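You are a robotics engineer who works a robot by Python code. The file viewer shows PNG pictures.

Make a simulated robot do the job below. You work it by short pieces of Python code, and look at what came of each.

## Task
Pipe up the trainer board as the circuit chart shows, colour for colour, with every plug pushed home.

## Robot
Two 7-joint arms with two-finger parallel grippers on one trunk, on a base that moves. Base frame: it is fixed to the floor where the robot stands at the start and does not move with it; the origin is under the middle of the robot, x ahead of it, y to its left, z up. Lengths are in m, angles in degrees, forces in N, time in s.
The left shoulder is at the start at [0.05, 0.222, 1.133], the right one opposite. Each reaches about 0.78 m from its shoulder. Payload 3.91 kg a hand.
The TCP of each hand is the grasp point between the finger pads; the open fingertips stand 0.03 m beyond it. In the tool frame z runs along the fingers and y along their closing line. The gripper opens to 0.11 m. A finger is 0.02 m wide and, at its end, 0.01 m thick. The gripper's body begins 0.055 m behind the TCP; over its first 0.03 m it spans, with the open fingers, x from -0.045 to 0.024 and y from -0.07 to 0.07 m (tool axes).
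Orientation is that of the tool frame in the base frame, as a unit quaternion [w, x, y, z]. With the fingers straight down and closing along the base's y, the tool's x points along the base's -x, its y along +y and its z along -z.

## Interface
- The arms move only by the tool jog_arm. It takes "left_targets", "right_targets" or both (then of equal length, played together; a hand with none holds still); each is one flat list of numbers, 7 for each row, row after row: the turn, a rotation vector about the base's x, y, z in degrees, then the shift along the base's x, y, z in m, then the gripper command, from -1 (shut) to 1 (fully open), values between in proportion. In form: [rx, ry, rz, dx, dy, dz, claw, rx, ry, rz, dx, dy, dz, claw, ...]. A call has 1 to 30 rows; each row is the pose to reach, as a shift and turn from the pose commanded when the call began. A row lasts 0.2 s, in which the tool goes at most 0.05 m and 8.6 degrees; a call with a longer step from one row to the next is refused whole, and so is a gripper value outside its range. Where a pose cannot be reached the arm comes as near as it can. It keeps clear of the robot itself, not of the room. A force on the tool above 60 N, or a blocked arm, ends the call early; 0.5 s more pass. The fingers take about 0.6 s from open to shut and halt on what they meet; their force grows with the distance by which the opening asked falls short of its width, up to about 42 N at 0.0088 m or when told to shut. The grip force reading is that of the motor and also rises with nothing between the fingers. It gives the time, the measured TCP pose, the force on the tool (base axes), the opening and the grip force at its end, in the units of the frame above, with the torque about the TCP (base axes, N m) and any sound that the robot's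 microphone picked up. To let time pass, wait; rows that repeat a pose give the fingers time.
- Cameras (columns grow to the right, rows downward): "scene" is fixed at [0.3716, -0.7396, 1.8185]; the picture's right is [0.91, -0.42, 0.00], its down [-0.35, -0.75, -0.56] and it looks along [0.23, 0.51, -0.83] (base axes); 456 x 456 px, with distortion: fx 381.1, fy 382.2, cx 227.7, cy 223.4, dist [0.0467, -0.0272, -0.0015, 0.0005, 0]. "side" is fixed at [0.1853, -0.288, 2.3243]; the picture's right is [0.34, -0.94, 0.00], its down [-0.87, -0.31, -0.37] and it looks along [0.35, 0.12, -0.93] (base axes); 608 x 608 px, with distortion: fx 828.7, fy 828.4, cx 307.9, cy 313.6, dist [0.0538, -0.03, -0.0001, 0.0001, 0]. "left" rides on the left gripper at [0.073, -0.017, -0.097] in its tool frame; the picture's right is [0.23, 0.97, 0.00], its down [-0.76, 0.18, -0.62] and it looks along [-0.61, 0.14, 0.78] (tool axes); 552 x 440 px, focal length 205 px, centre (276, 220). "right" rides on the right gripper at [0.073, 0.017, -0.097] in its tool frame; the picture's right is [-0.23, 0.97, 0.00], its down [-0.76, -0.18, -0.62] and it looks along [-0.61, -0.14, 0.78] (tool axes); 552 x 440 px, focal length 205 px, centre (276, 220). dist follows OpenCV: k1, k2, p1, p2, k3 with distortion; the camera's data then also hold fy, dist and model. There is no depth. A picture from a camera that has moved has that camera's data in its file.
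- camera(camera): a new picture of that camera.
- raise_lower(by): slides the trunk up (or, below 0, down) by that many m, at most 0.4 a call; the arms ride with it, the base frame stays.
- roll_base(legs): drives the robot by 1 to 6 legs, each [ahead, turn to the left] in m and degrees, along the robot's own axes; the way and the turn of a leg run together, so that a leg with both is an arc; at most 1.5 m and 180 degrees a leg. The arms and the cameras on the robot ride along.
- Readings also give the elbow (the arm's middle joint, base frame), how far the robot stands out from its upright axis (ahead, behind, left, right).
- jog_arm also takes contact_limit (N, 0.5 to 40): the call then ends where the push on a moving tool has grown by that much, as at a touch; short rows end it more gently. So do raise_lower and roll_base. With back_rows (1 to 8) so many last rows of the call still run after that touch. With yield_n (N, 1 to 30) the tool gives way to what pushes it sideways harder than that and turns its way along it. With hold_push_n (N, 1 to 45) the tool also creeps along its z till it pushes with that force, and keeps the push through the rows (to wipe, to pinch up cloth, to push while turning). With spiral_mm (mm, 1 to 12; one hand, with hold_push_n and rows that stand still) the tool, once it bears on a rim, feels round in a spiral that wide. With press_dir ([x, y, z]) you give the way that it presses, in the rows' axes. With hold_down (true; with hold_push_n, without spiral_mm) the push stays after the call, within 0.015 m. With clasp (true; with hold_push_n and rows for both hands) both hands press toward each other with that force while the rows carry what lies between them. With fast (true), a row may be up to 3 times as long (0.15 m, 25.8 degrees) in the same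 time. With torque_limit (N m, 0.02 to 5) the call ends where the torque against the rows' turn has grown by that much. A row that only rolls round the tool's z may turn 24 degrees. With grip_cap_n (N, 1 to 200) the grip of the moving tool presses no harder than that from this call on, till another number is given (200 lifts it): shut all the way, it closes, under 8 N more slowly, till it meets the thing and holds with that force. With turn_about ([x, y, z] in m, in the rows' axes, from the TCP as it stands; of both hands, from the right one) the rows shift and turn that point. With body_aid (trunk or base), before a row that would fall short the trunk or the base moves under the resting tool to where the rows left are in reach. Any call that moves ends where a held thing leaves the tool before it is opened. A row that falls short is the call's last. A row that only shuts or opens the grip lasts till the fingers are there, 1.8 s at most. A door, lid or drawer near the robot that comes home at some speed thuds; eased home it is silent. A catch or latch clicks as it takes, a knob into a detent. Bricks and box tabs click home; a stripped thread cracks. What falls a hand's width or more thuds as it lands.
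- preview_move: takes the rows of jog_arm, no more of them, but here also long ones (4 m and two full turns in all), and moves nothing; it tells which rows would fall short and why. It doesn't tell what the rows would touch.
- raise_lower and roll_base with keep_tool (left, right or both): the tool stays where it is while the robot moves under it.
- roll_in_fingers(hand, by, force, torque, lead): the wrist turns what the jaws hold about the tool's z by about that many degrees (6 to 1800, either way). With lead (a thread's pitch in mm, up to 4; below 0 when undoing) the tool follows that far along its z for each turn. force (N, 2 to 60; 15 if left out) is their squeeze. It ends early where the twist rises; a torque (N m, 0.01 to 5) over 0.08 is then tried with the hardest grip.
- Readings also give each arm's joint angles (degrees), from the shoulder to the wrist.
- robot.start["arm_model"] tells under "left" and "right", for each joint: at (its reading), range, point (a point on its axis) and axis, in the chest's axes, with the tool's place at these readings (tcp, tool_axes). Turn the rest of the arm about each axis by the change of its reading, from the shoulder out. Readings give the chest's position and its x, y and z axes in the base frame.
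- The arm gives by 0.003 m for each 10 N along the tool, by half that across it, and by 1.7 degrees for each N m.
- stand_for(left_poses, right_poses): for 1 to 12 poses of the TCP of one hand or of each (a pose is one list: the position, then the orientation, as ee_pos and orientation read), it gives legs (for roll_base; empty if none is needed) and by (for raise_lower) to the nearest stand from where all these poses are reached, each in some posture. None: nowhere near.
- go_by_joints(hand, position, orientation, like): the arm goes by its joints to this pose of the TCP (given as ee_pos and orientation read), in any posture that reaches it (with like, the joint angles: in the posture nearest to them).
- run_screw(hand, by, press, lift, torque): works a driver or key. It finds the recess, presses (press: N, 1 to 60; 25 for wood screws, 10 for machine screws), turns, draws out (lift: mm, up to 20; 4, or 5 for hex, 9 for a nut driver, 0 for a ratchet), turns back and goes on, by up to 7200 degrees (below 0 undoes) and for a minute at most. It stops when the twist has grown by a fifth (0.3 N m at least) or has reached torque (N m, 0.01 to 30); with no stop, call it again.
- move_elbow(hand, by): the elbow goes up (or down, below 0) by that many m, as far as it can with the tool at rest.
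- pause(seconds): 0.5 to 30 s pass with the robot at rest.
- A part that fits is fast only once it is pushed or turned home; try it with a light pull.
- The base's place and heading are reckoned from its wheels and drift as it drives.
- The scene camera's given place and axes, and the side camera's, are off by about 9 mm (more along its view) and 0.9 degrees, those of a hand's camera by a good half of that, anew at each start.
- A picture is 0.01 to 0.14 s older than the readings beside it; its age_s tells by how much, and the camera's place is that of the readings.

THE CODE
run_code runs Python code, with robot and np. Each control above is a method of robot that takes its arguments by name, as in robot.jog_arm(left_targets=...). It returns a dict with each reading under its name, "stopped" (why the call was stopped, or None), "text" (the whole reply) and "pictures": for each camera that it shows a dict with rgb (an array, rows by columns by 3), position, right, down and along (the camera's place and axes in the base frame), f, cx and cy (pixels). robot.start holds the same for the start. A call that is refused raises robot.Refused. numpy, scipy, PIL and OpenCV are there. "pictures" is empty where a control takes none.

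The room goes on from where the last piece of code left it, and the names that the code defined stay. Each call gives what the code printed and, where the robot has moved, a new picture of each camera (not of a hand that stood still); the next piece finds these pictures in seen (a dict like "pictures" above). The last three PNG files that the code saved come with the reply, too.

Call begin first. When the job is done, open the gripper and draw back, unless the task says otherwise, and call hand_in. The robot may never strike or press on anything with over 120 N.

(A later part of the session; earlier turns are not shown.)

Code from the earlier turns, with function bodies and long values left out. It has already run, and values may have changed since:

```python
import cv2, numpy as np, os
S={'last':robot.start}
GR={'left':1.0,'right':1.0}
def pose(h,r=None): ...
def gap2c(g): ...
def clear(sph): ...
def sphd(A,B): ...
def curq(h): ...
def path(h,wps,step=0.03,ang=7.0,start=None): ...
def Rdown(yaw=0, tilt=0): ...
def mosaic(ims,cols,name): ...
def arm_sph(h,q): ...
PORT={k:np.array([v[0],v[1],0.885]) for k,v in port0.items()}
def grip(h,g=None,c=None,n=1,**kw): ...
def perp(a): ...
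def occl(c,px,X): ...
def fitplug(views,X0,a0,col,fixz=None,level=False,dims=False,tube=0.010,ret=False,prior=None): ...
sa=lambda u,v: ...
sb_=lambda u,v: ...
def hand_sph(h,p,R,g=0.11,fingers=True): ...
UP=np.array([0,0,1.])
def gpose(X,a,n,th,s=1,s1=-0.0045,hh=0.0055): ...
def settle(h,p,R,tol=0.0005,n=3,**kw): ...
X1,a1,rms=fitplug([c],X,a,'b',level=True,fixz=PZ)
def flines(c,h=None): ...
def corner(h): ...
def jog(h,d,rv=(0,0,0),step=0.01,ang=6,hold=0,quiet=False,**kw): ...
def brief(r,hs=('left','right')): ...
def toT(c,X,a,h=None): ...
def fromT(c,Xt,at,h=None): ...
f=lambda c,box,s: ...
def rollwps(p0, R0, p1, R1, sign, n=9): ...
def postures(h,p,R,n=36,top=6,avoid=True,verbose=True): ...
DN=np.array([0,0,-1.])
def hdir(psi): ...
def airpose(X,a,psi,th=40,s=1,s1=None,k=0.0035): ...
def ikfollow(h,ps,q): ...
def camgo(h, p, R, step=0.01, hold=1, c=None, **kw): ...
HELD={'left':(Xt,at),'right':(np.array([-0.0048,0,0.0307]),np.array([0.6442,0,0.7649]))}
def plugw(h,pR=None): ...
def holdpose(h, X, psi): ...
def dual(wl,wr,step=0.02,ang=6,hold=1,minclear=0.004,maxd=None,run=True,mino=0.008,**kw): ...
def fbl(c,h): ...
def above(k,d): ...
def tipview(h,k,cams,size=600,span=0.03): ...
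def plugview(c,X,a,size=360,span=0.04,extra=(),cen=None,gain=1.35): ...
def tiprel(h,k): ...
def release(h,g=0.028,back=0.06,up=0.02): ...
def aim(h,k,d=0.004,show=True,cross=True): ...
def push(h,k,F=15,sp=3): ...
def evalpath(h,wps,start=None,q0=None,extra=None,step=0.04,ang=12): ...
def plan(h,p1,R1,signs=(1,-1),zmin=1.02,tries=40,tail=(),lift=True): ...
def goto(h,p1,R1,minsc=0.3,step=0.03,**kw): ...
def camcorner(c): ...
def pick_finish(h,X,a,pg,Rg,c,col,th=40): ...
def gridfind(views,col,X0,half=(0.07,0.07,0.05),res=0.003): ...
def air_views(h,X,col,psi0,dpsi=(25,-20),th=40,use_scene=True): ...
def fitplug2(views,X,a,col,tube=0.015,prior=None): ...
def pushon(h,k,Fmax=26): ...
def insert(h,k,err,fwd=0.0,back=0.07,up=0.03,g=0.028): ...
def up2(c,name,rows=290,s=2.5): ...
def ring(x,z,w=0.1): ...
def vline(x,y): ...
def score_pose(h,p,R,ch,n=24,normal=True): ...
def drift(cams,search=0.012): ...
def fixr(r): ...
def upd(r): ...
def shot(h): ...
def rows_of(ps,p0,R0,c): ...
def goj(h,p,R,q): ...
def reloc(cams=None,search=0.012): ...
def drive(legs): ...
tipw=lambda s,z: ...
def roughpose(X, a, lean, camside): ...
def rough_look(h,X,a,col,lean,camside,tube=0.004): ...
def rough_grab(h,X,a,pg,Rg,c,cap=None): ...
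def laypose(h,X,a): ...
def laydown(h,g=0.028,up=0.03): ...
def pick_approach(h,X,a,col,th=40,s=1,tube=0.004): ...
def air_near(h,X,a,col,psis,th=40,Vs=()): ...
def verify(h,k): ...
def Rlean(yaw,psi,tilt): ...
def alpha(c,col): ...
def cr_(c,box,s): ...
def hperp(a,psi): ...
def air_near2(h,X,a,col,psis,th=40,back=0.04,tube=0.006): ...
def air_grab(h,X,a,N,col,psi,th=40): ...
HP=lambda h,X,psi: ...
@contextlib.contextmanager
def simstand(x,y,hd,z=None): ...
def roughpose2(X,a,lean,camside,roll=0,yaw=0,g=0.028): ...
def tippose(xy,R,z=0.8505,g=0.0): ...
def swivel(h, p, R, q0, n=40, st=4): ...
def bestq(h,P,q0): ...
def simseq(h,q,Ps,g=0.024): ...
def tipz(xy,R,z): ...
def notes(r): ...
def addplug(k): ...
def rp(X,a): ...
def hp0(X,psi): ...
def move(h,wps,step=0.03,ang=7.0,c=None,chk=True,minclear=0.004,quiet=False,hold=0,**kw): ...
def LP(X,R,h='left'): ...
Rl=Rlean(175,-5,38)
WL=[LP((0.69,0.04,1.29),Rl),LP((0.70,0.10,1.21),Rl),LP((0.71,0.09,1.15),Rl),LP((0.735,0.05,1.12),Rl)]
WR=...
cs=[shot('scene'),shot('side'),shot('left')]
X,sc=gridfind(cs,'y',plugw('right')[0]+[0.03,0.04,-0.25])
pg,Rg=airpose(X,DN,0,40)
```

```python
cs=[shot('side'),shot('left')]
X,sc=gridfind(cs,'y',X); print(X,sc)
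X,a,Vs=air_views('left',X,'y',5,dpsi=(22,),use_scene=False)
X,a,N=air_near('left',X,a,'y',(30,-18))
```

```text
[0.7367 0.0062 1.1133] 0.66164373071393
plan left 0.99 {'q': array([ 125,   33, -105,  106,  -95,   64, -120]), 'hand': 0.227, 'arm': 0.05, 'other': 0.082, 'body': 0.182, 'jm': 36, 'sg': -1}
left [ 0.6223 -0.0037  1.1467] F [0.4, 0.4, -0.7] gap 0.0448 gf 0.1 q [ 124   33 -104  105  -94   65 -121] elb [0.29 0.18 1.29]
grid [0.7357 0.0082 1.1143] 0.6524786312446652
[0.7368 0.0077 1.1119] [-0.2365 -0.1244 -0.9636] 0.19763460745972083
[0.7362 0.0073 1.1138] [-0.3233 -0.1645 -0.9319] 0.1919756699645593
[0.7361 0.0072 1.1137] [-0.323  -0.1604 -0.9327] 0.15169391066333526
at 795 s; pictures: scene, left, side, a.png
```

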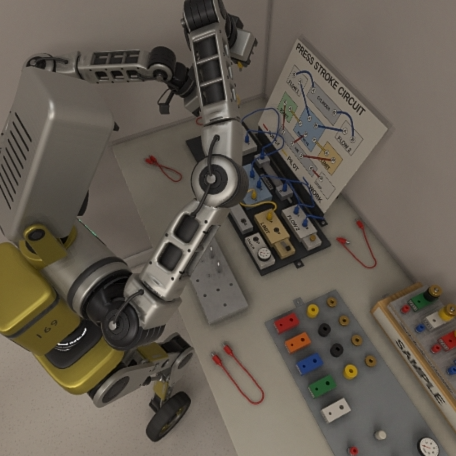

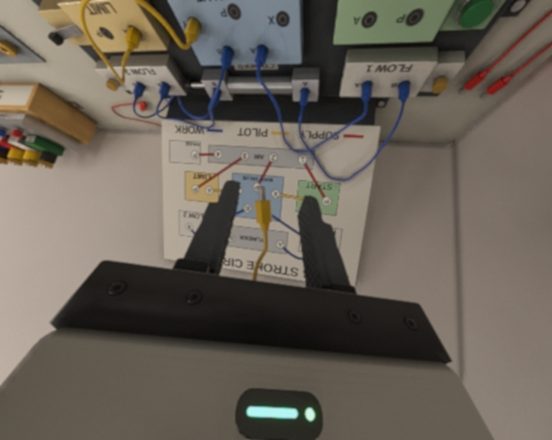

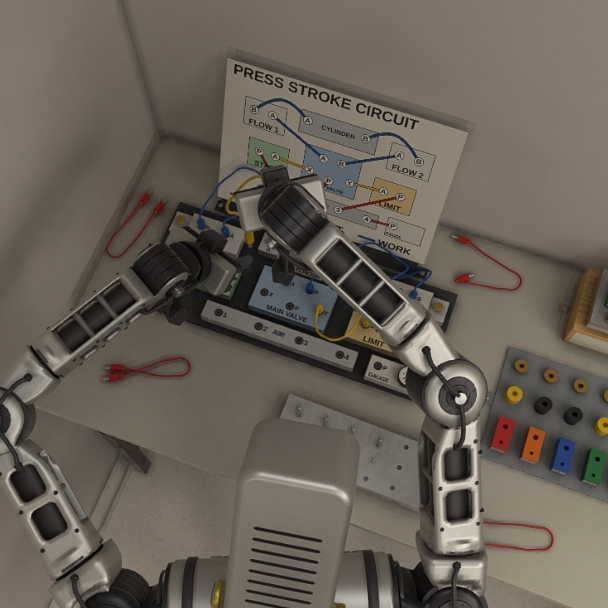

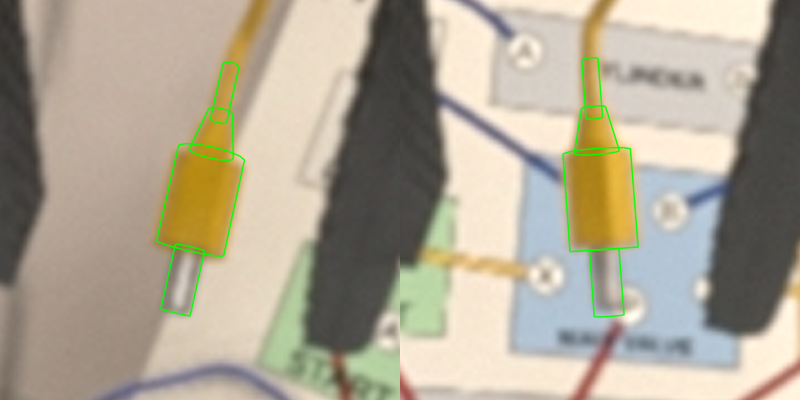

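```python
for psi in (-10,-20,-30,-40,-50):
    pg,Rg=airpose(X,a,psi,40)
    print(psi,Rg[:,2],Rg.T@UP,evalpath('left',[(pg-0.04*hperp(a,psi),Rg),(pg,Rg)]))
```

```text
-10 [ 0.3511 -0.2708 -0.8963] [-0.3828 -0.2237 -0.8963] (-1.0077160863995447, None)
-20 [ 0.3229 -0.3764 -0.8684] [-0.4161 -0.2697 -0.8684] (-1.0488201261887344, None)
-30 [ 0.2784 -0.4719 -0.8366] [-0.454  -0.3066 -0.8366] (-1.092683105343864, None)
-40 [ 0.2199 -0.5555 -0.8019] [-0.4953 -0.334  -0.8019] (-1.0524232627070245, None)
-50 [ 0.1496 -0.6259 -0.7655] [-0.5388 -0.3519 -0.7655] (-1.1216311694118242, None)
at 795 s; pictures: none, as the robot has not moved
```

```python
print(curq('left'))
o_='right'; OS=np.vstack([hand_sph(o_,*pose(o_),0.013),arm_sph(o_,curq(o_))])
for psi in (-30,-10,0,10,20,30):
    pg,Rg=airpose(X,a,psi,40)
    q=ikfollow('left',path('left',[(pg,Rg)],0.02,5),curq('left'))[-1]
    print(psi,np.round(q[0]),round(q[1],4),'other %.3f'%sphd(np.vstack([hand_sph('left',pg,Rg,0.045),arm_sph('left',q[0])]),OS),evalpath('left',[(pg-0.04*hperp(a,psi),Rg),(pg,Rg)]))
```

```text
[ 112.6   32.7  -98.6   85.1  -80.5   56.2 -166.4]
-30 [  96.   23.  -72.   71.  -81.   78. -166.] 0.0855 other 0.045 (-1.092683105343864, None)
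-10 [  98.   12.  -68.   49.  -90.   88. -170.] 0.0056 other 0.029 (-1.0077160863995447, None)
0 [ 112.   11.  -99.   49.  -68.   78. -162.] 0.0001 other 0.028 (np.float64(0.7230539769604158), {'q': array([ 112,   10,  -99,   49,  -68,   77, -162]), 'hand': 0.198, 'arm': 0.08, 'other': 0.026, 'body': 0.226, 'jm': 10})
10 [ 114.    8. -102.   48.  -71.   79. -151.] 0.0001 other 0.013 (np.float64(-0.11211237302698793), {'q': array([ 114,    8, -102,   48,  -71,   79, -151]), 'hand': 0.196, 'arm': 0.085, 'other': -0.003, 'body': 0.214, 'jm': 15})
20 [ 115.    3. -105.   46.  -73.   82. -141.] 0.0001 other -0.010 (np.float64(-0.7308546382021739), {'q': array([ 115,    3, -105,   45,  -73,   82, -141]), 'hand': 0.193, 'arm': 0.084, 'other': -0.024, 'body': 0.203, 'jm': 17})
30 [ 115.   -2. -107.   39.  -75.   86. -133.] 0.0001 other -0.031 (np.float64(-0.9330590217040443), {'q': array([ 115,   -2, -108,   39,  -75,   86, -133]), 'hand': 0.191, 'arm': 0.083, 'other': -0.031, 'body': 0.196, 'jm': 18})
at 795 s; pictures: none, as the robot has not moved
```

```python
pg,Rg=airpose(X,a,0,40)
move('left',[(pg-0.045*hperp(a,0),Rg)],step=0.015,ang=4,hold=2)
cN=shot('left'); X,a,rms=fitplug2(N+[cN],X,a,'y',tube=0.005); print(X,a,rms)
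air_grab('left',X,a,N+[cN],'y',0)
```

```text
check left ikerr 0.0000 hand 0.208 pMA arm 0.071 lwall other 0.027 q [ 116.   20.  -99.   65.  -68.   77. -155.]
left [0.6856 0.0139 1.151 ] F [-0.2, -0.6, -1.1] gap 0.0448 gf 0.0 q [ 115   20  -98   66  -68   77 -155] elb [0.35 0.14 1.27]
[0.7362 0.0075 1.1136] [-0.3236 -0.1634 -0.932 ] 0.14428619929831166
off [0.7131 0.8629 0.7276] [0.7368 0.0072 1.1137] [-0.323  -0.1696 -0.9311] 0.4429052519768782
held [-0.0019 -0.0083  0.025 ] [ 0.6149 -0.1801  0.7678] 0.44 corner s 0.0096
Traceback (most recent call last):
  File "code162", line 4, in <module>
    air_grab('left',X,a,N+[cN],'y',0)
    ~~~~~~~~^^^^^^^^^^^^^^^^^^^^^^^^^
  File "code114", line 8, in air_grab
    if abs(Xt[1])>0.004 or np.linalg.norm(Xs-X)>0.005 or rms>0.3: mosaic([im0],1,'a.png'); raise RuntimeError('plug not where expected')
                                                                                           ^^^^^^^^^^^^^^^^^^^^^^^^^^^^^^^^^^^^^^^^^^^^^
RuntimeError: plug not where expected
at 800 s; pictures: scene, left, side, a.png
```

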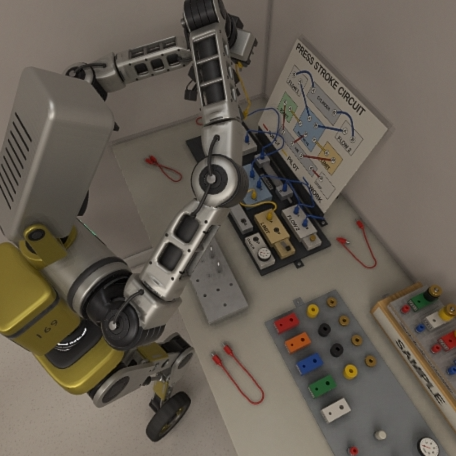

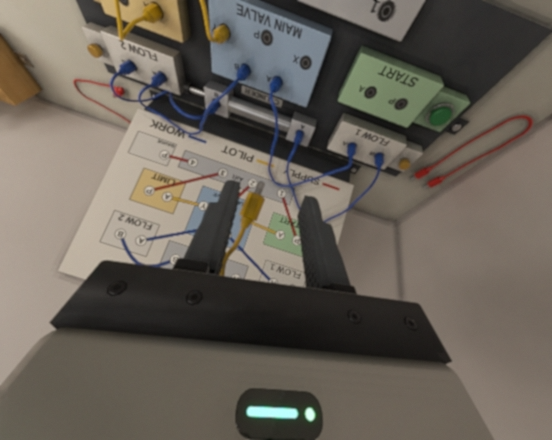

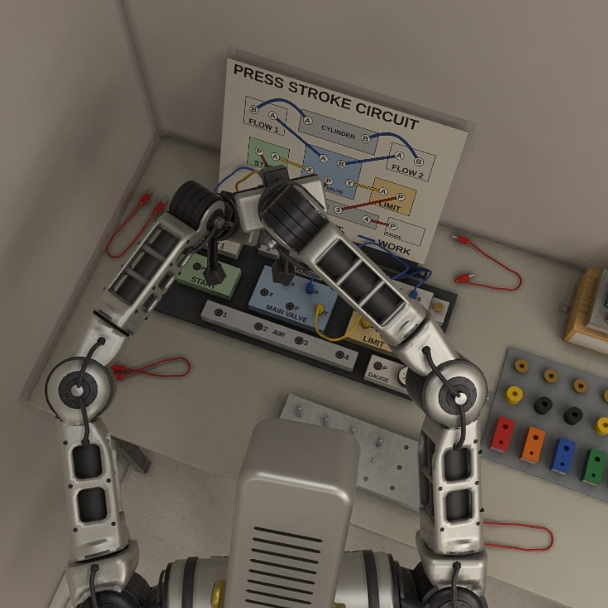

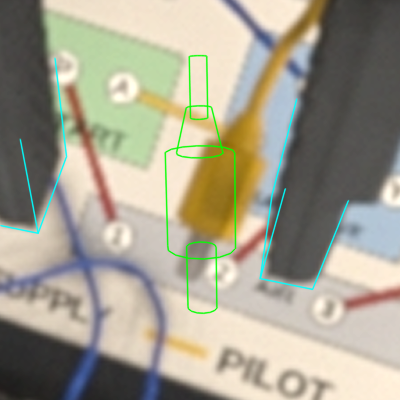

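```python
p,R=airpose(X,DN,5,40)
move('left',[(p-0.06*hdir(5),R)],step=0.012,ang=4,hold=2); upd(robot.pause(seconds=1.5))
cs=[shot('side'),shot('left')]
X,sc=gridfind(cs,'y',X,half=(0.03,0.03,0.03),res=0.002); print(X,sc)
X,a,N=air_near('left',X,a,'y',(-15,30))
```

```text
check left ikerr 0.0001 hand 0.199 pMA arm 0.088 lwall other 0.026 q [ 123.   28. -108.   96.  -93.   60. -125.]
left [0.6622 0.0007 1.136 ] F [-0.1, -0.9, 0.2] gap 0.0448 gf 0.1 q [ 124   28 -109   96  -93   59 -124] elb [0.31 0.16 1.3 ]
[ 0.7502 -0.0045  1.1116] 0.6337402586348335
[ 0.7516 -0.0065  1.1122] [-0.2998 -0.0537 -0.9525] 0.2168991553734972
[ 0.7515 -0.0065  1.1122] [-0.3015 -0.0515 -0.9521] 0.2192010733386048
at 806 s; pictures: scene, left, side, a.png
```

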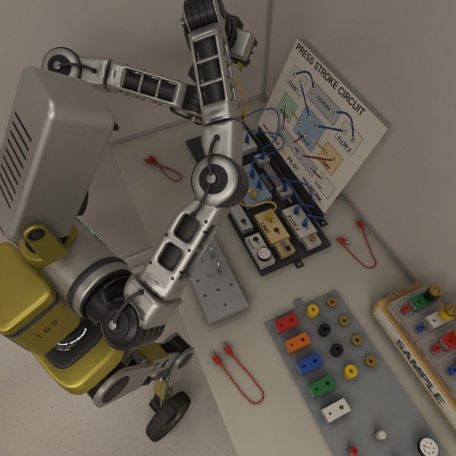

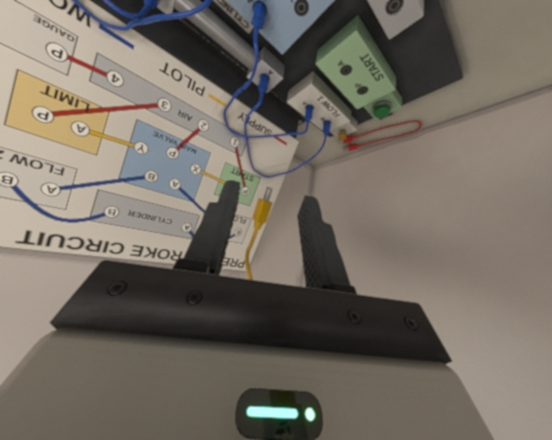

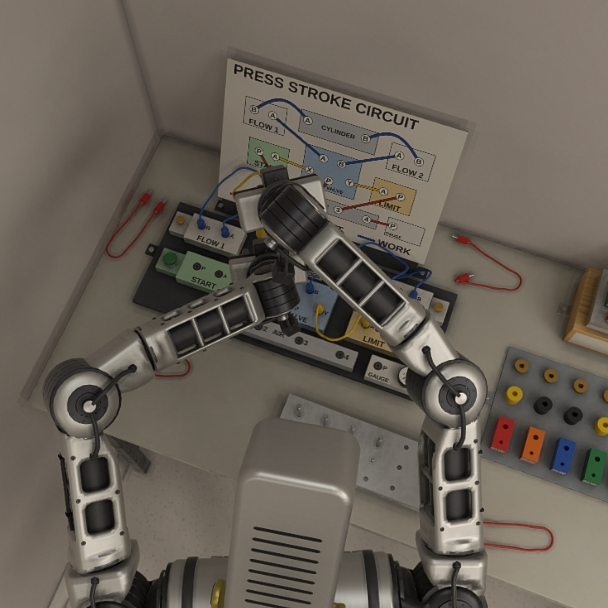

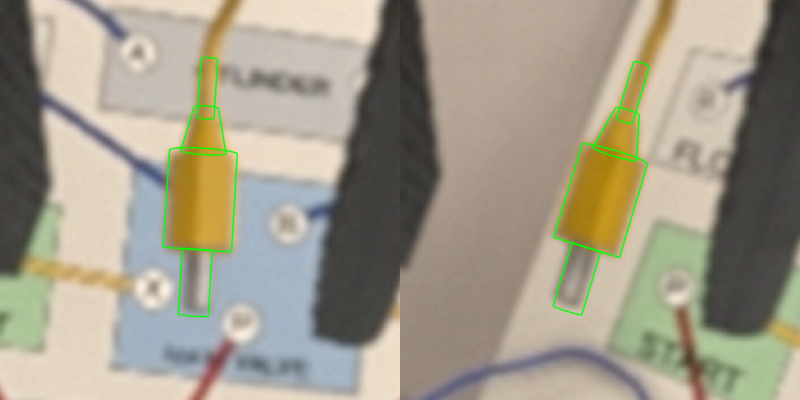

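```python
upd(robot.pause(seconds=1.5))
X,a,N=air_near2('left',X,a,'y',(28,-12),th=54,back=0.04,tube=0.008)
```

```text
Traceback (most recent call last):
  File "code164", line 2, in <module>
    X,a,N=air_near2('left',X,a,'y',(28,-12),th=54,back=0.04,tube=0.008)
          ~~~~~~~~~^^^^^^^^^^^^^^^^^^^^^^^^^^^^^^^^^^^^^^^^^^^^^^^^^^^^
  File "code112", line 6, in air_near2
    p,R=airpose(X,a,psi,th); move(h,[(p-back*hperp(a,psi),R)],hold=2,step=0.02,quiet=True); N.append(shot(h))
                             ~~~~^^^^^^^^^^^^^^^^^^^^^^^^^^^^^^^^^^^^^^^^^^^^^^^^^^^^^^^^^
  File "code155", line 6, in move
    if we>0.003 or wh[0]<minclear or wa[0]<0.015 or wo<0.005: raise RuntimeError('check failed %s %s %s %s'%(we,wh,wa,wo))
                                                              ^^^^^^^^^^^^^^^^^^^^^^^^^^^^^^^^^^^^^^^^^^^^^^^^^^^^^^^^^^^^
RuntimeError: check failed 4.4911362630287395e-05 (0.2016473936860594, 'pMA') (0.1946729309825082, 'lwall') -0.008734570555139726
at 808 s; pictures: scene, side
```

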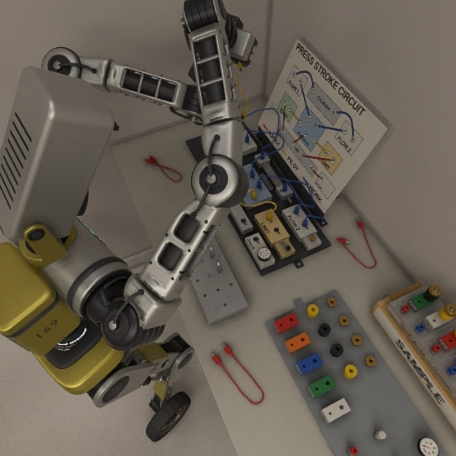

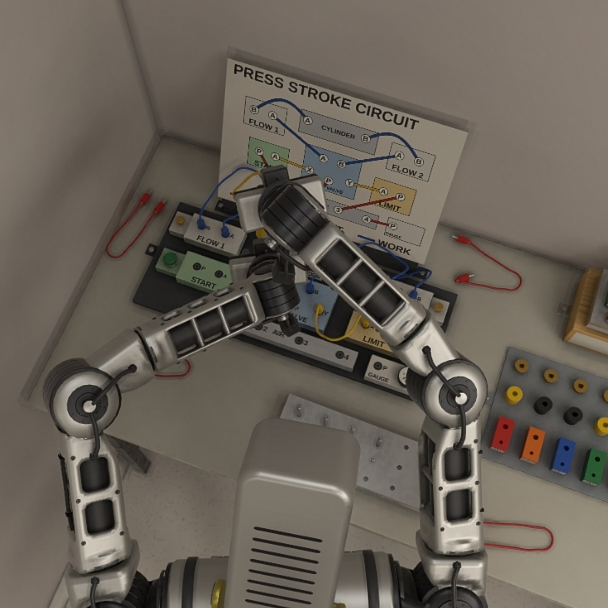

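```python
print('now',sphd(np.vstack([hand_sph('left',*pose('left'),0.045),arm_sph('left',curq('left'))]),OS))
N=[shot('left')]
p,R=airpose(X,DN,5,42); move('left',[(p-0.05*hdir(5)+[0,0,-0.005],R)],step=0.02,quiet=True,chk=False)
for psi in(-20,):
    p,R=airpose(X,a,psi,56); move('left',[(p-0.04*hperp(a,psi),R)],hold=3,step=0.02); N.append(shot('left'))
cS=shot('side')
X1,a1,rms=fitplug(N,X,a,'y',tube=0.006); print(X1,a1,rms)
X1,a1,rms=fitplug2(N,X1,a1,'y',tube=0.006); print(X1,a1,rms)
mosaic([plugview(c,X1,a1,400) for c in N]+[plugview(cS,X1,a1,400,0.06)],3,'a.png')
for psi in(-15,-5,5): 
    pg,Rg=airpose(X1,a1,psi,50); print(psi,evalpath('left',[(pg-0.04*hperp(a1,psi),Rg),(pg,Rg)]))
```

```text
now 0.00987268022156958
check left ikerr 0.0082 hand 0.199 pMA arm 0.071 lwall other 0.064 q [  94.   29.  -70.   78.  -90.   71. -168.]
Traceback (most recent call last):
  File "code165", line 5, in <module>
    p,R=airpose(X,a,psi,56); move('left',[(p-0.04*hperp(a,psi),R)],hold=3,step=0.02); N.append(shot('left'))
                             ~~~~^^^^^^^^^^^^^^^^^^^^^^^^^^^^^^^^^^^^^^^^^^^^^^^^^^^
  File "code155", line 6, in move
    if we>0.003 or wh[0]<minclear or wa[0]<0.015 or wo<0.005: raise RuntimeError('check failed %s %s %s %s'%(we,wh,wa,wo))
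                                                              ^^^^^^^^^^^^^^^^^^^^^^^^^^^^^^^^^^^^^^^^^^^^^^^^^^^^^^^^^^^^
RuntimeError: check failed 0.008230072774163384 (0.1986583152849838, 'pMA') (0.07101835876988262, 'lwall') 0.06359616123298957
at 809 s; pictures: scene, left, side
```

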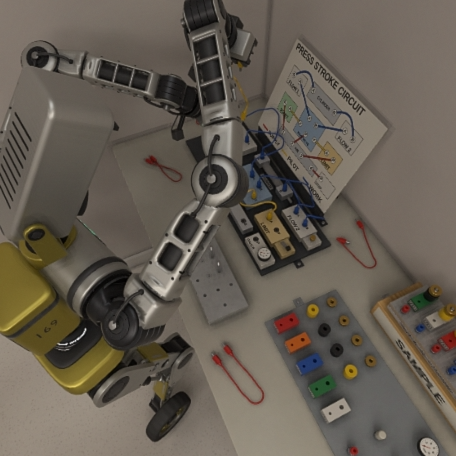

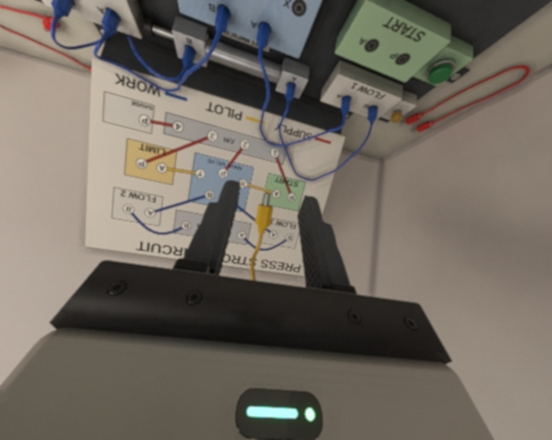

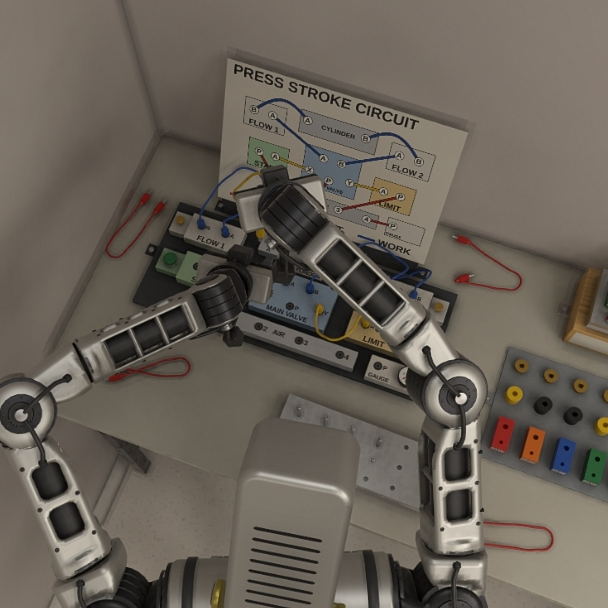

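```python
N.append(shot('left'))
p,R=airpose(X,a,-12,60); move('left',[(p-0.04*hperp(a,-12),R)],hold=3,step=0.02); N.append(shot('left'))
cS=shot('side')
X1,a1,rms=fitplug(N,X,a,'y',tube=0.006); print(X1,a1,rms)
X1,a1,rms=fitplug2(N,X1,a1,'y',tube=0.006); print(X1,a1,rms)
mosaic([plugview(c,X1,a1,400) for c in N]+[plugview(cS,X1,a1,400,0.06)],2,'a.png')
for psi in(-8,0,8): 
    pg,Rg=airpose(X1,a1,psi,50); print(psi,evalpath('left',[(pg-0.04*hperp(a1,psi),Rg),(pg,Rg)]))
```

```text
check left ikerr 0.0001 hand 0.200 pMA arm 0.073 lwall other 0.065 q [ 116.   31. -103.   85.  -78.   50. -156.]
left [0.6969 0.009  1.1471] F [-0.4, -0.6, 0.4] gap 0.0448 gf 0.0 q [ 115   30 -102   84  -78   51 -156] elb [0.32 0.18 1.26]
[ 0.7535 -0.0053  1.1107] [-0.3161 -0.0479 -0.9475] 0.21188582280686066
[ 0.7531 -0.0056  1.1108] [-0.3302 -0.0557 -0.9423] 0.16436631948094307
-8 (np.float64(0.9243262664299388), {'q': array([ 113,   14, -102,   59,  -70,   64, -165]), 'hand': 0.191, 'arm': 0.107, 'other': 0.033, 'body': 0.224, 'jm': 7})
0 (np.float64(0.3630129439620428), {'q': array([ 115,   12, -105,   61,  -75,   65, -153]), 'hand': 0.19, 'arm': 0.096, 'other': 0.013, 'body': 0.21, 'jm': 19})
8 (np.float64(0.03311474734394717), {'q': array([ 117,    9, -108,   60,  -78,   67, -143]), 'hand': 0.188, 'arm': 0.104, 'other': 0.002, 'body': 0.197, 'jm': 28})
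at 810 s; pictures: scene, left, side, a.png
```

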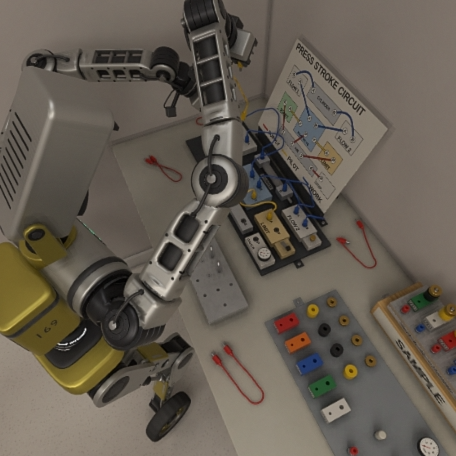

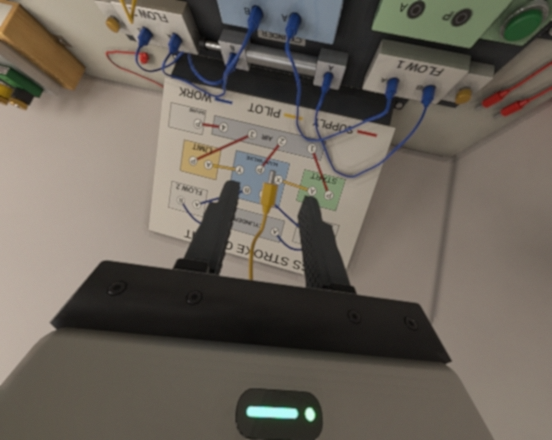

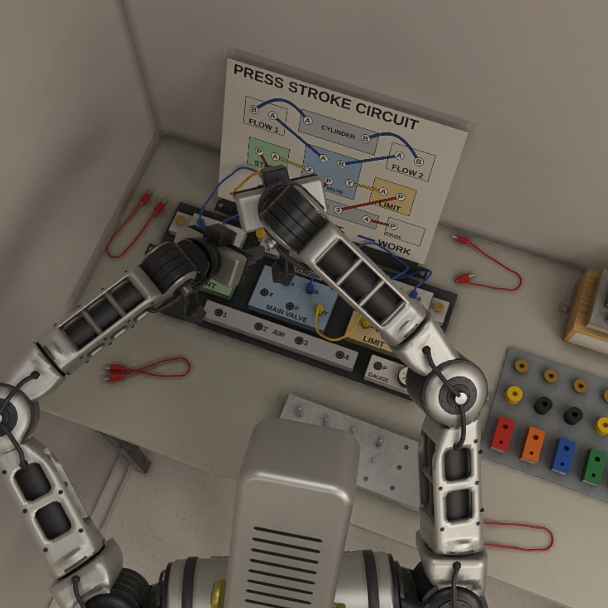

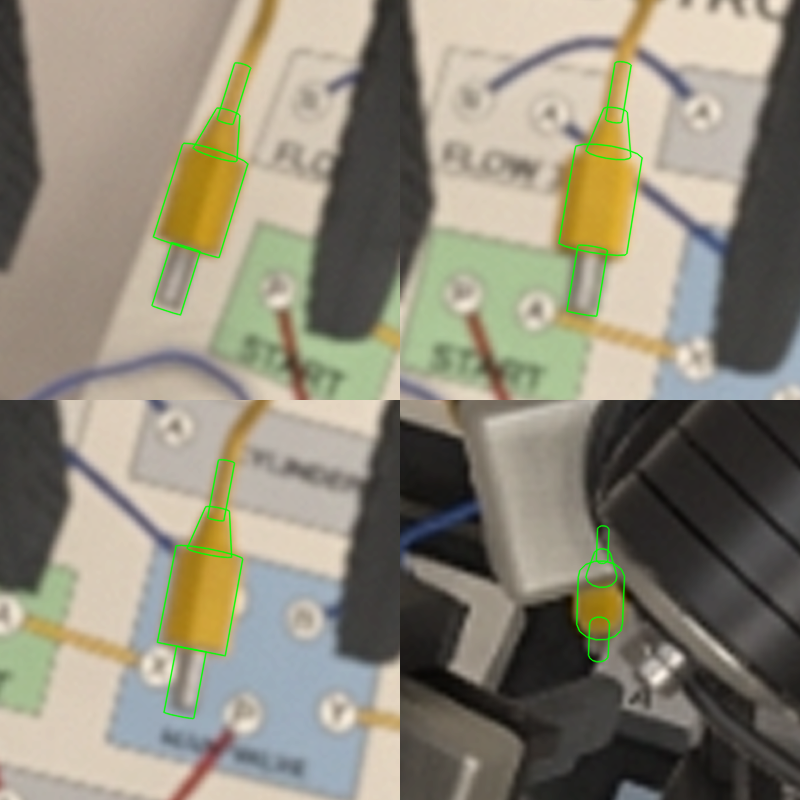

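```python
X,a=X1,a1
air_grab('left',X,a,N,'y',-5,th=52)
```

```text
off [0.9873 0.242  0.3341] [ 0.7531 -0.0058  1.1117] [-0.3965 -0.0267 -0.9176] 0.17961271456182185
held [ 0.0017 -0.0007  0.027 ] [0.831  0.0481 0.5542] 0.13 corner s 0.0086
held [ 0.001  -0.0011  0.0288] [0.8308 0.0536 0.554 ] corner s 0.0082
left [ 0.7404 -0.0024  1.1359] F [0.0, -1.6, 0.2] gap 0.0129 gf 41.8 q [ 113   15 -102   62  -74   63 -159] elb [0.37 0.12 1.26]
at 814 s; pictures: scene, left, side, b.png
```

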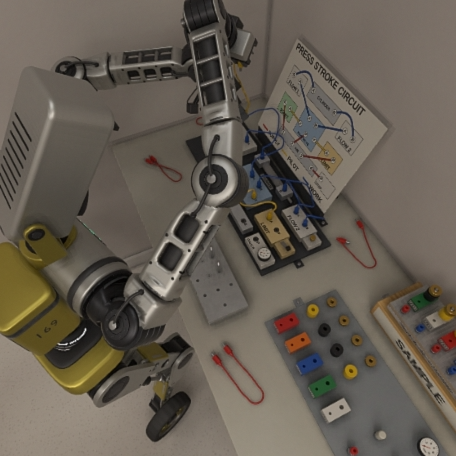

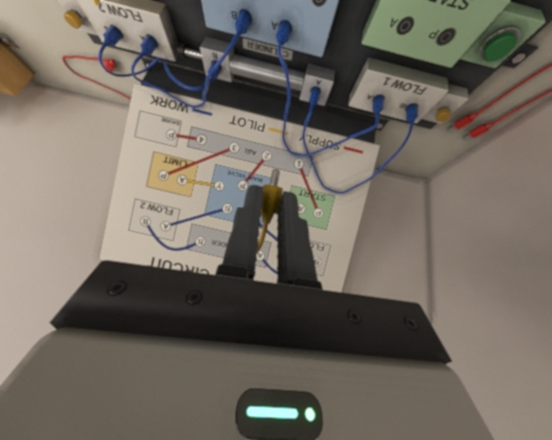

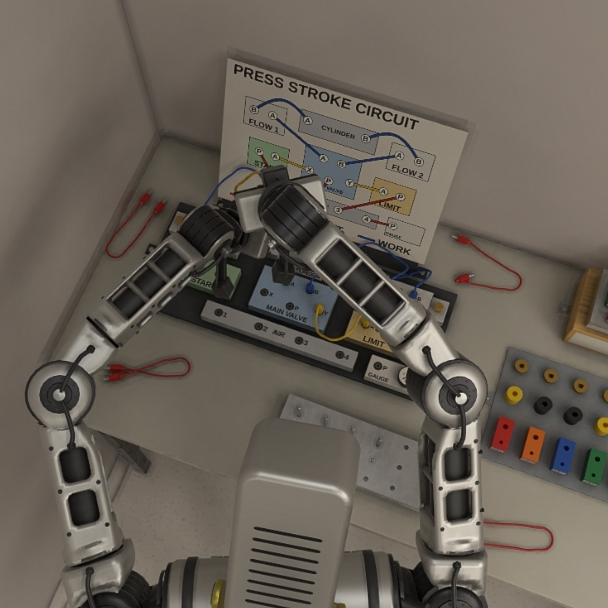

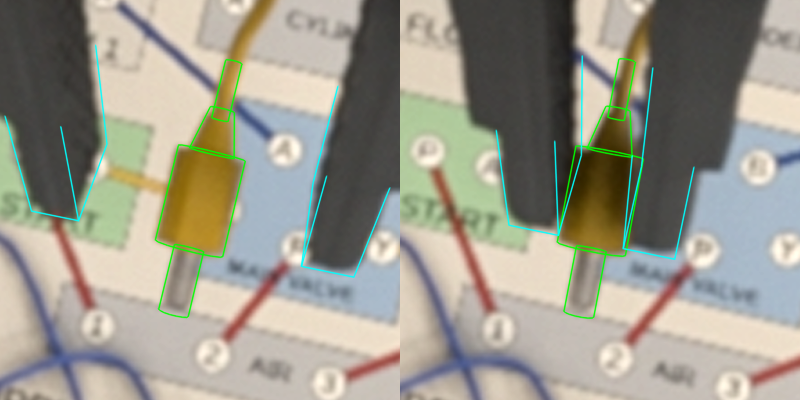

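```python
WL=[HP('left',(0.745,0.03,1.11),0),HP('left',(0.74,0.08,1.08),0),HP('left',(0.735,0.09,1.04),0),HP('left',(0.73,0.088,0.99),0)]
WR=[HP('right',(0.73,-0.06,1.27),35),HP('right',(0.73,-0.085,1.18),35),HP('right',(0.725,-0.09,1.08),40),HP('right',(0.72,-0.085,1.01),40)]
dual(WL,WR,run=False)
r=dual(WL,WR,step=0.018,maxd=0.21)
reloc()
cr=shot('right');cl=shot('left'); Xw,aw=fromT(cl,*HELD['left'])
mosaic([plugview(cr,Xw,aw,600,0.05),plugview(cl,*fromT(cr,*HELD['right']),600,0.05)],2,'a.png')
```

```text
dual ikerr 0.0002 hand 0.087 right pMY arm 0.043 left lwall between 0.037 dist [0.194 0.174] [ 104   38 -117   94 -134   31 -112] [  98   28  -94   98 -117   66 -120]
dual ikerr 0.0002 hand 0.087 right pMY arm 0.043 left lwall between 0.037 dist [0.194 0.174] [ 104   38 -117   94 -134   31 -112] [  98   28  -94   98 -117   66 -120]
left [0.7063 0.088  1.0089] F [0.9, -0.7, 0.0] gap 0.0129 gf 42.1 q [ 104   38 -117   95 -134   31 -112] elb [0.3  0.21 1.2 ]
right [ 0.7077 -0.0959  1.0316] F [-0.2, 0.7, 0.0] gap 0.013 gf 42.6 q [  98   28  -95   98 -116   65 -120] elb [ 0.61 -0.46  1.19]
drift n 9 shift mm [ 0.8894 -0.568 ] turn 0.01 res [0.6 0.7 1.7 1.  0.2 0.1 0.2 0.3 0.3]
at 819 s; pictures: scene, right, left, side, a.png
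```

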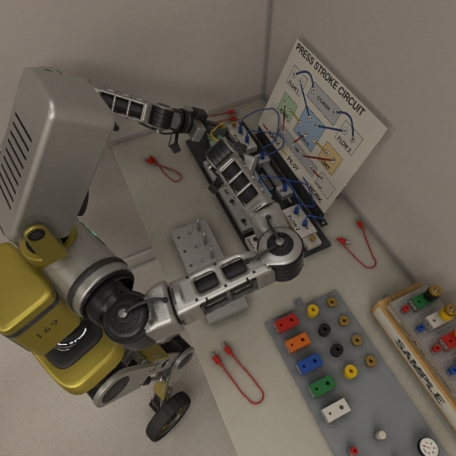

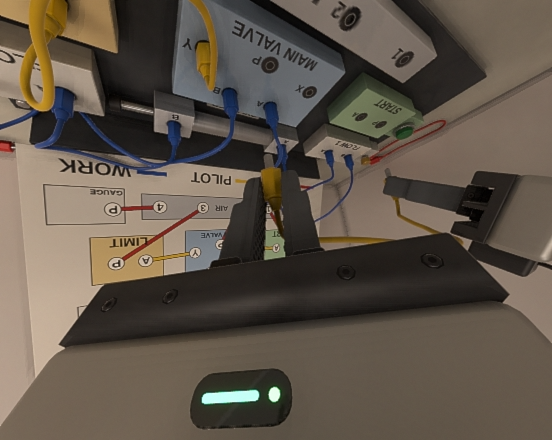

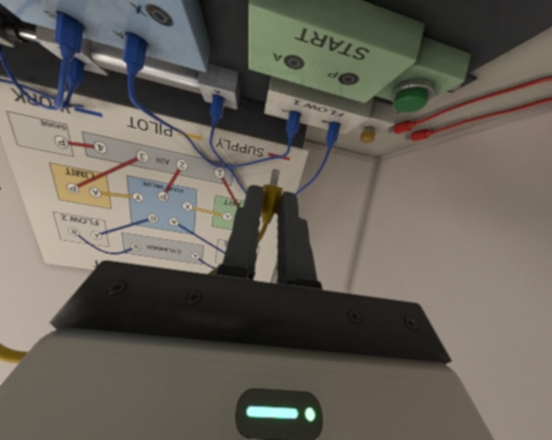

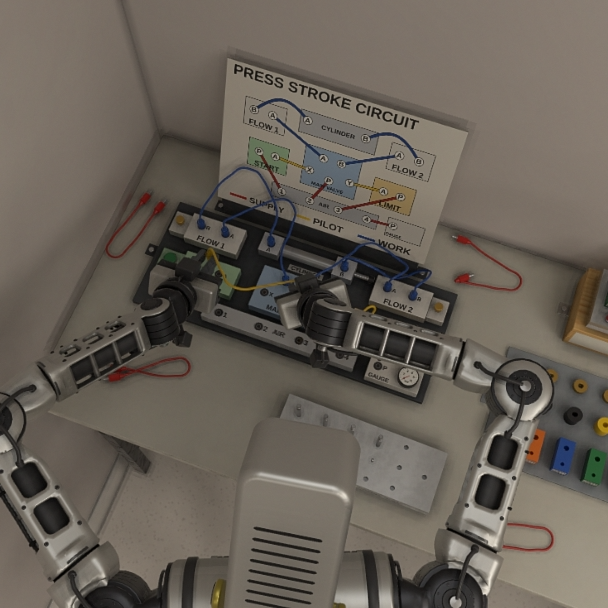

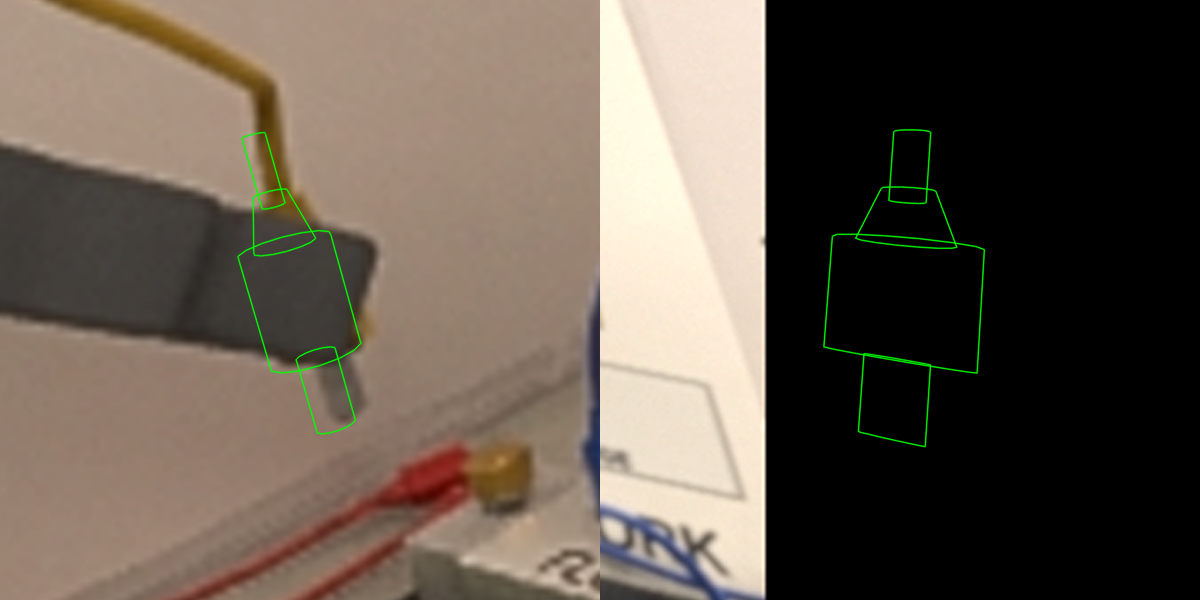

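```python
print(clear(hand_sph('left',*HP('left',above('SA',-0.012),3),0.013,fingers=False)))
r=dual([HP('left',(0.735,0.088,0.95),3),HP('left',above('SA',0.01),3)],[HP('right',(0.72,-0.075,1.0),40),HP('right',(0.72,-0.07,0.995),40)],step=0.015)
err=aim('left','SA')
```

```text
(0.03726458619652841, 'table')
dual ikerr 0.0000 hand 0.025 left board arm 0.043 left lwall between 0.059 dist [0.178 0.178] [  92   34 -114   88 -149   32 -102] [  97   25  -96   96 -118   64 -119]
left [0.7227 0.0865 0.9337] F [0.2, -0.3, -0.7] gap 0.0129 gf 41.9 q [  93   33 -115   88 -149   31 -101] elb [0.33 0.2  1.15]
right [ 0.7079 -0.078   1.0191] F [-0.6, 0.3, 0.0] gap 0.013 gf 41.7 q [  97   25  -96   95 -118   64 -119] elb [ 0.6  -0.44  1.18]
port not found None
shift [ 0.521   0.092  -5.3155] axis [ 0.0037  0.0024 -1.    ]
at 821 s; pictures: scene, right, left, side, a.png
```

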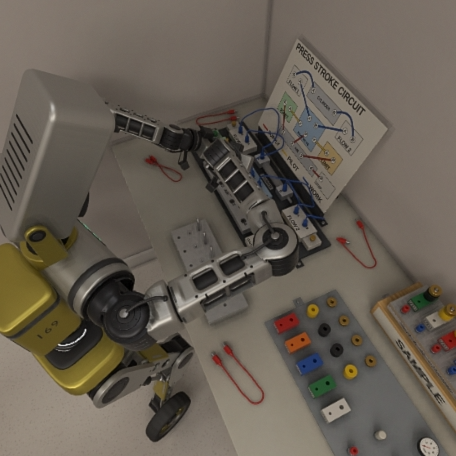

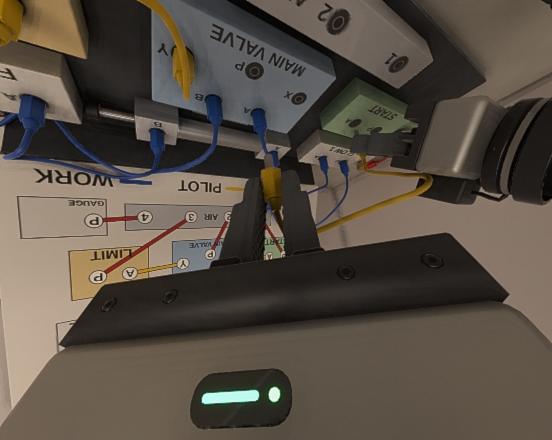

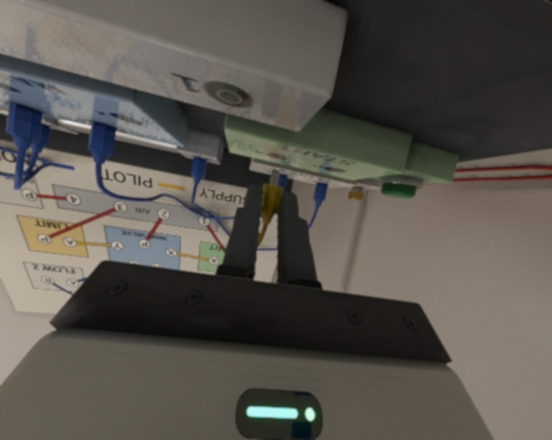

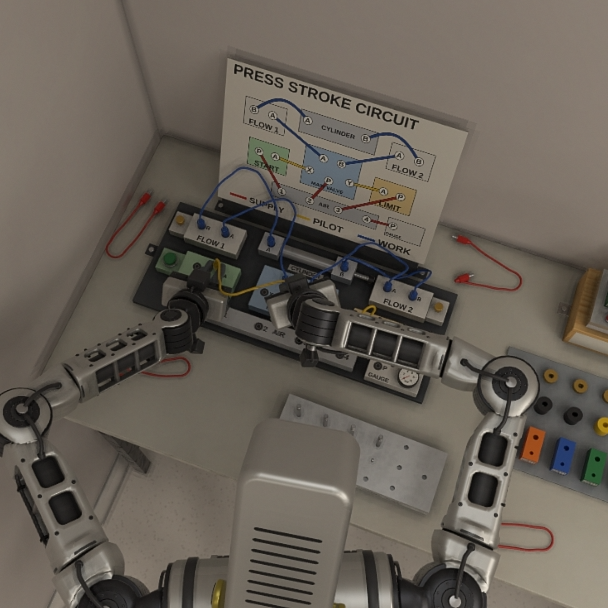

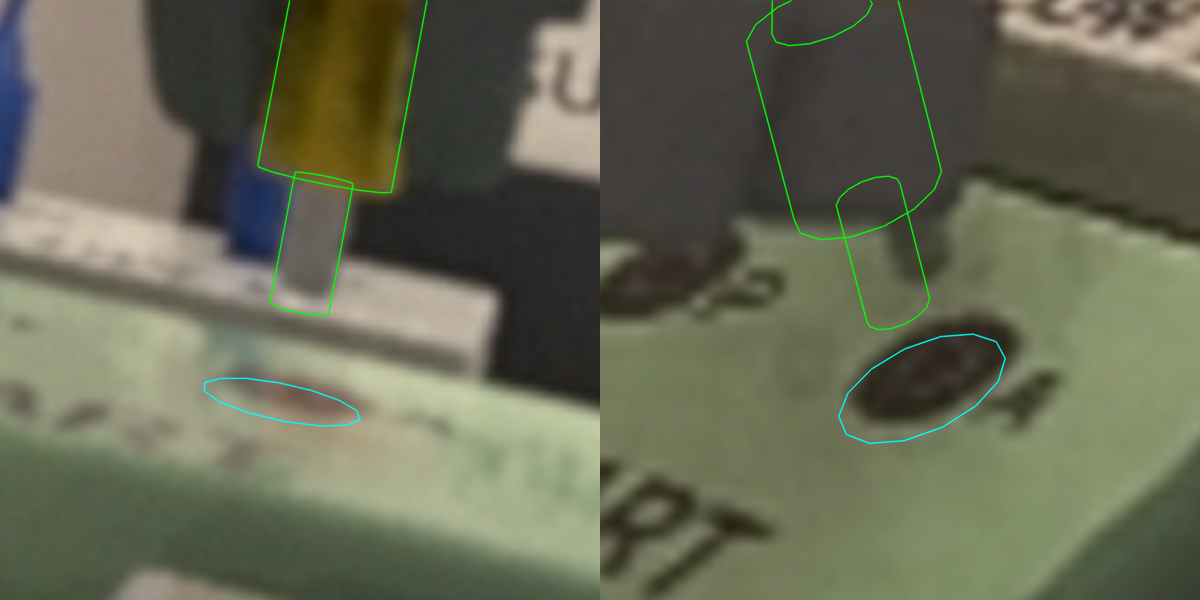

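```python
insert('left','SA',err+[0,-0.0007,0],fwd=-0.001,back=0.06,up=0.04)
```

```text
start [-0.7209 -0.8431  1.0214]
NOTE ['the left tool went since the first touch: [-0.0061, 0.0007, -0.014]', 'heard: snap', 'stopped in row 10 (left hand): it sank and bears again, or is held from two sides; the commanded pose is now the measured one']
after push [ -4.2773  -0.9213 -13.7347] [-3.4, -0.5, 2.1] 0.0115
verify SA: depth -13.7, pushed -12.9 at 15.1 N, pulled -12.2 at -3.0 N
at 840 s; pictures: scene, left, side
```

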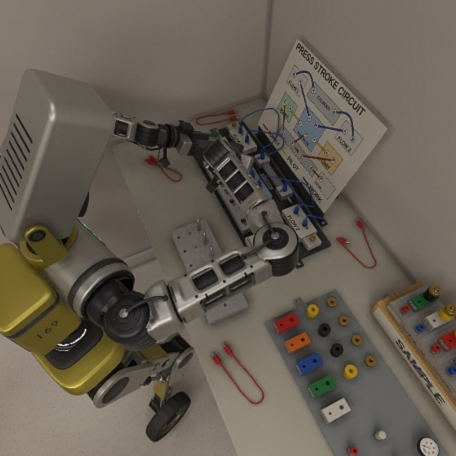

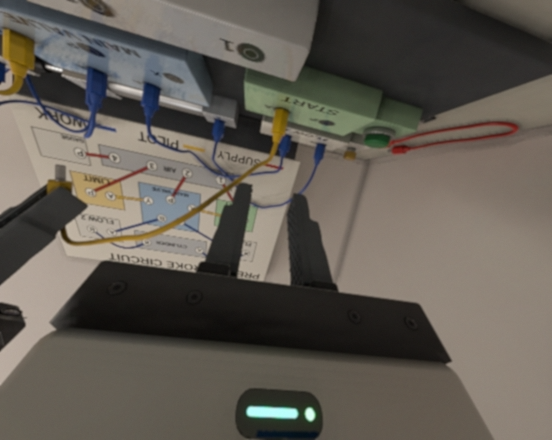

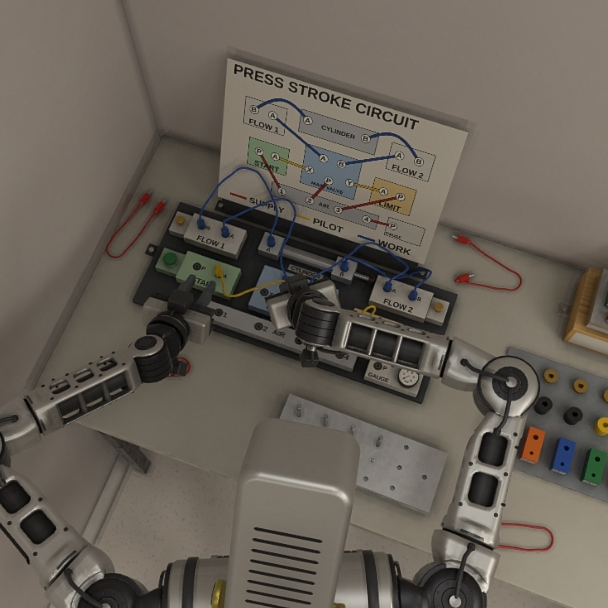

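```python
addplug('SA'); addplug('LA'); addplug('MY')
cl=shot('left'); cr=shot('right')
Xs=PORT['SA']+[0,0,0.0102]
mosaic([plugview(cl,Xs,DN,500,0.04),plugview(cr,Xs,DN,500,0.04)],2,'b.png')
pl,Rl=pose('left'); print(clear(arm_sph('left',curq('left'))))
move('left',[(pl+[0,0.005,0.04],Rl),(np.array([0.68,0.14,1.08]),Rdown(0,40))],step=0.025)
move('right',[HP('right',(0.725,-0.015,0.96),25),HP('right',above('MX',0.01),25)],step=0.015,hold=1)
err=aim('right','MX')
```

```text
(0.016848553292554982, 'lwall')
check left ikerr 0.0001 hand 0.081 pSA arm 0.015 lwall other 0.057 q [ 114.   41. -111.   85.  -87.   50. -156.]
Traceback (most recent call last):
  File "code171", line 6, in <module>
    move('left',[(pl+[0,0.005,0.04],Rl),(np.array([0.68,0.14,1.08]),Rdown(0,40))],step=0.025)
    ~~~~^^^^^^^^^^^^^^^^^^^^^^^^^^^^^^^^^^^^^^^^^^^^^^^^^^^^^^^^^^^^^^^^^^^^^^^^^^^^^^^^^^^^^
  File "code155", line 6, in move
    if we>0.003 or wh[0]<minclear or wa[0]<0.015 or wo<0.005: raise RuntimeError('check failed %s %s %s %s'%(we,wh,wa,wo))
                                                              ^^^^^^^^^^^^^^^^^^^^^^^^^^^^^^^^^^^^^^^^^^^^^^^^^^^^^^^^^^^^
RuntimeError: check failed 0.00011217117183960942 (0.08054772015505264, 'pSA') (0.014731392809130064, 'lwall') 0.05684400323805941
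at 840 s; pictures: b.png
```

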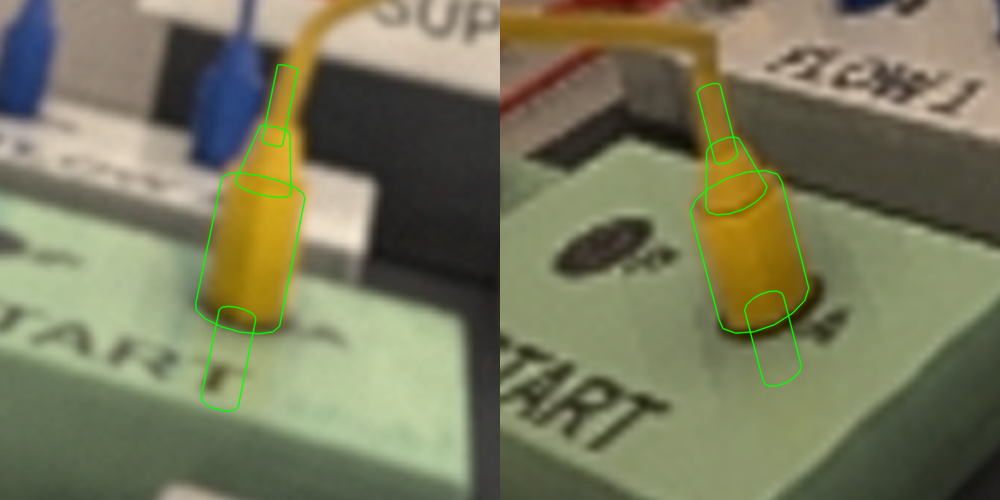

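```python
print(S['last']['left_elbow'],curq('left'))
r=upd(robot.move_elbow(hand='left',by=0.06)); notes(r); print(S['last']['left_elbow'],curq('left'),clear(arm_sph('left',curq('left'))))
pl,Rl=pose('left')
move('left',[(pl+[0.005,0.005,0.04],Rl),(np.array([0.69,0.14,1.08]),Rdown(5,40))],step=0.025)
move('right',[HP('right',(0.725,-0.015,0.96),25),HP('right',above('MX',0.01),25)],step=0.015,hold=1)
err=aim('right','MX')
```

```text
[0.2619 0.236  1.1392] [  90.    47.8 -103.7  106.2 -152.9   38.3 -106.3]
[0.2803 0.2189 1.1975] [ 106.8   42.3 -125.7  106.1 -160.3   32.8  -85.3] (0.030262934940633104, 'lwall')
check left ikerr 0.0000 hand 0.079 pSA arm 0.032 lwall other 0.055 q [ 128.   30. -136.   83.  -72.   36. -152.]
left [0.6912 0.1394 1.0802] F [-0.1, 0.3, -0.5] gap 0.0279 gf 0.1 q [ 118   36 -119   83  -86   46 -148] elb [0.29 0.2  1.26]
check right ikerr 0.0000 hand 0.019 pMA arm 0.124 pegs other 0.045 q [  89.    6. -100.   73. -127.   66. -104.]
right [ 0.7276 -0.0121  0.94  ] F [-0.3, -0.3, 0.2] gap 0.013 gf 41.9 q [  89    6 -100   72 -127   65 -104] elb [ 0.59 -0.34  1.14]
port seen off [0.784  1.3021 0.    ] 0.92
shift [-0.8335 -1.104  -4.9716] axis [ 0.0018  0.0033 -1.    ]
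at 845 s; pictures: scene, right, left, side, a.png
```

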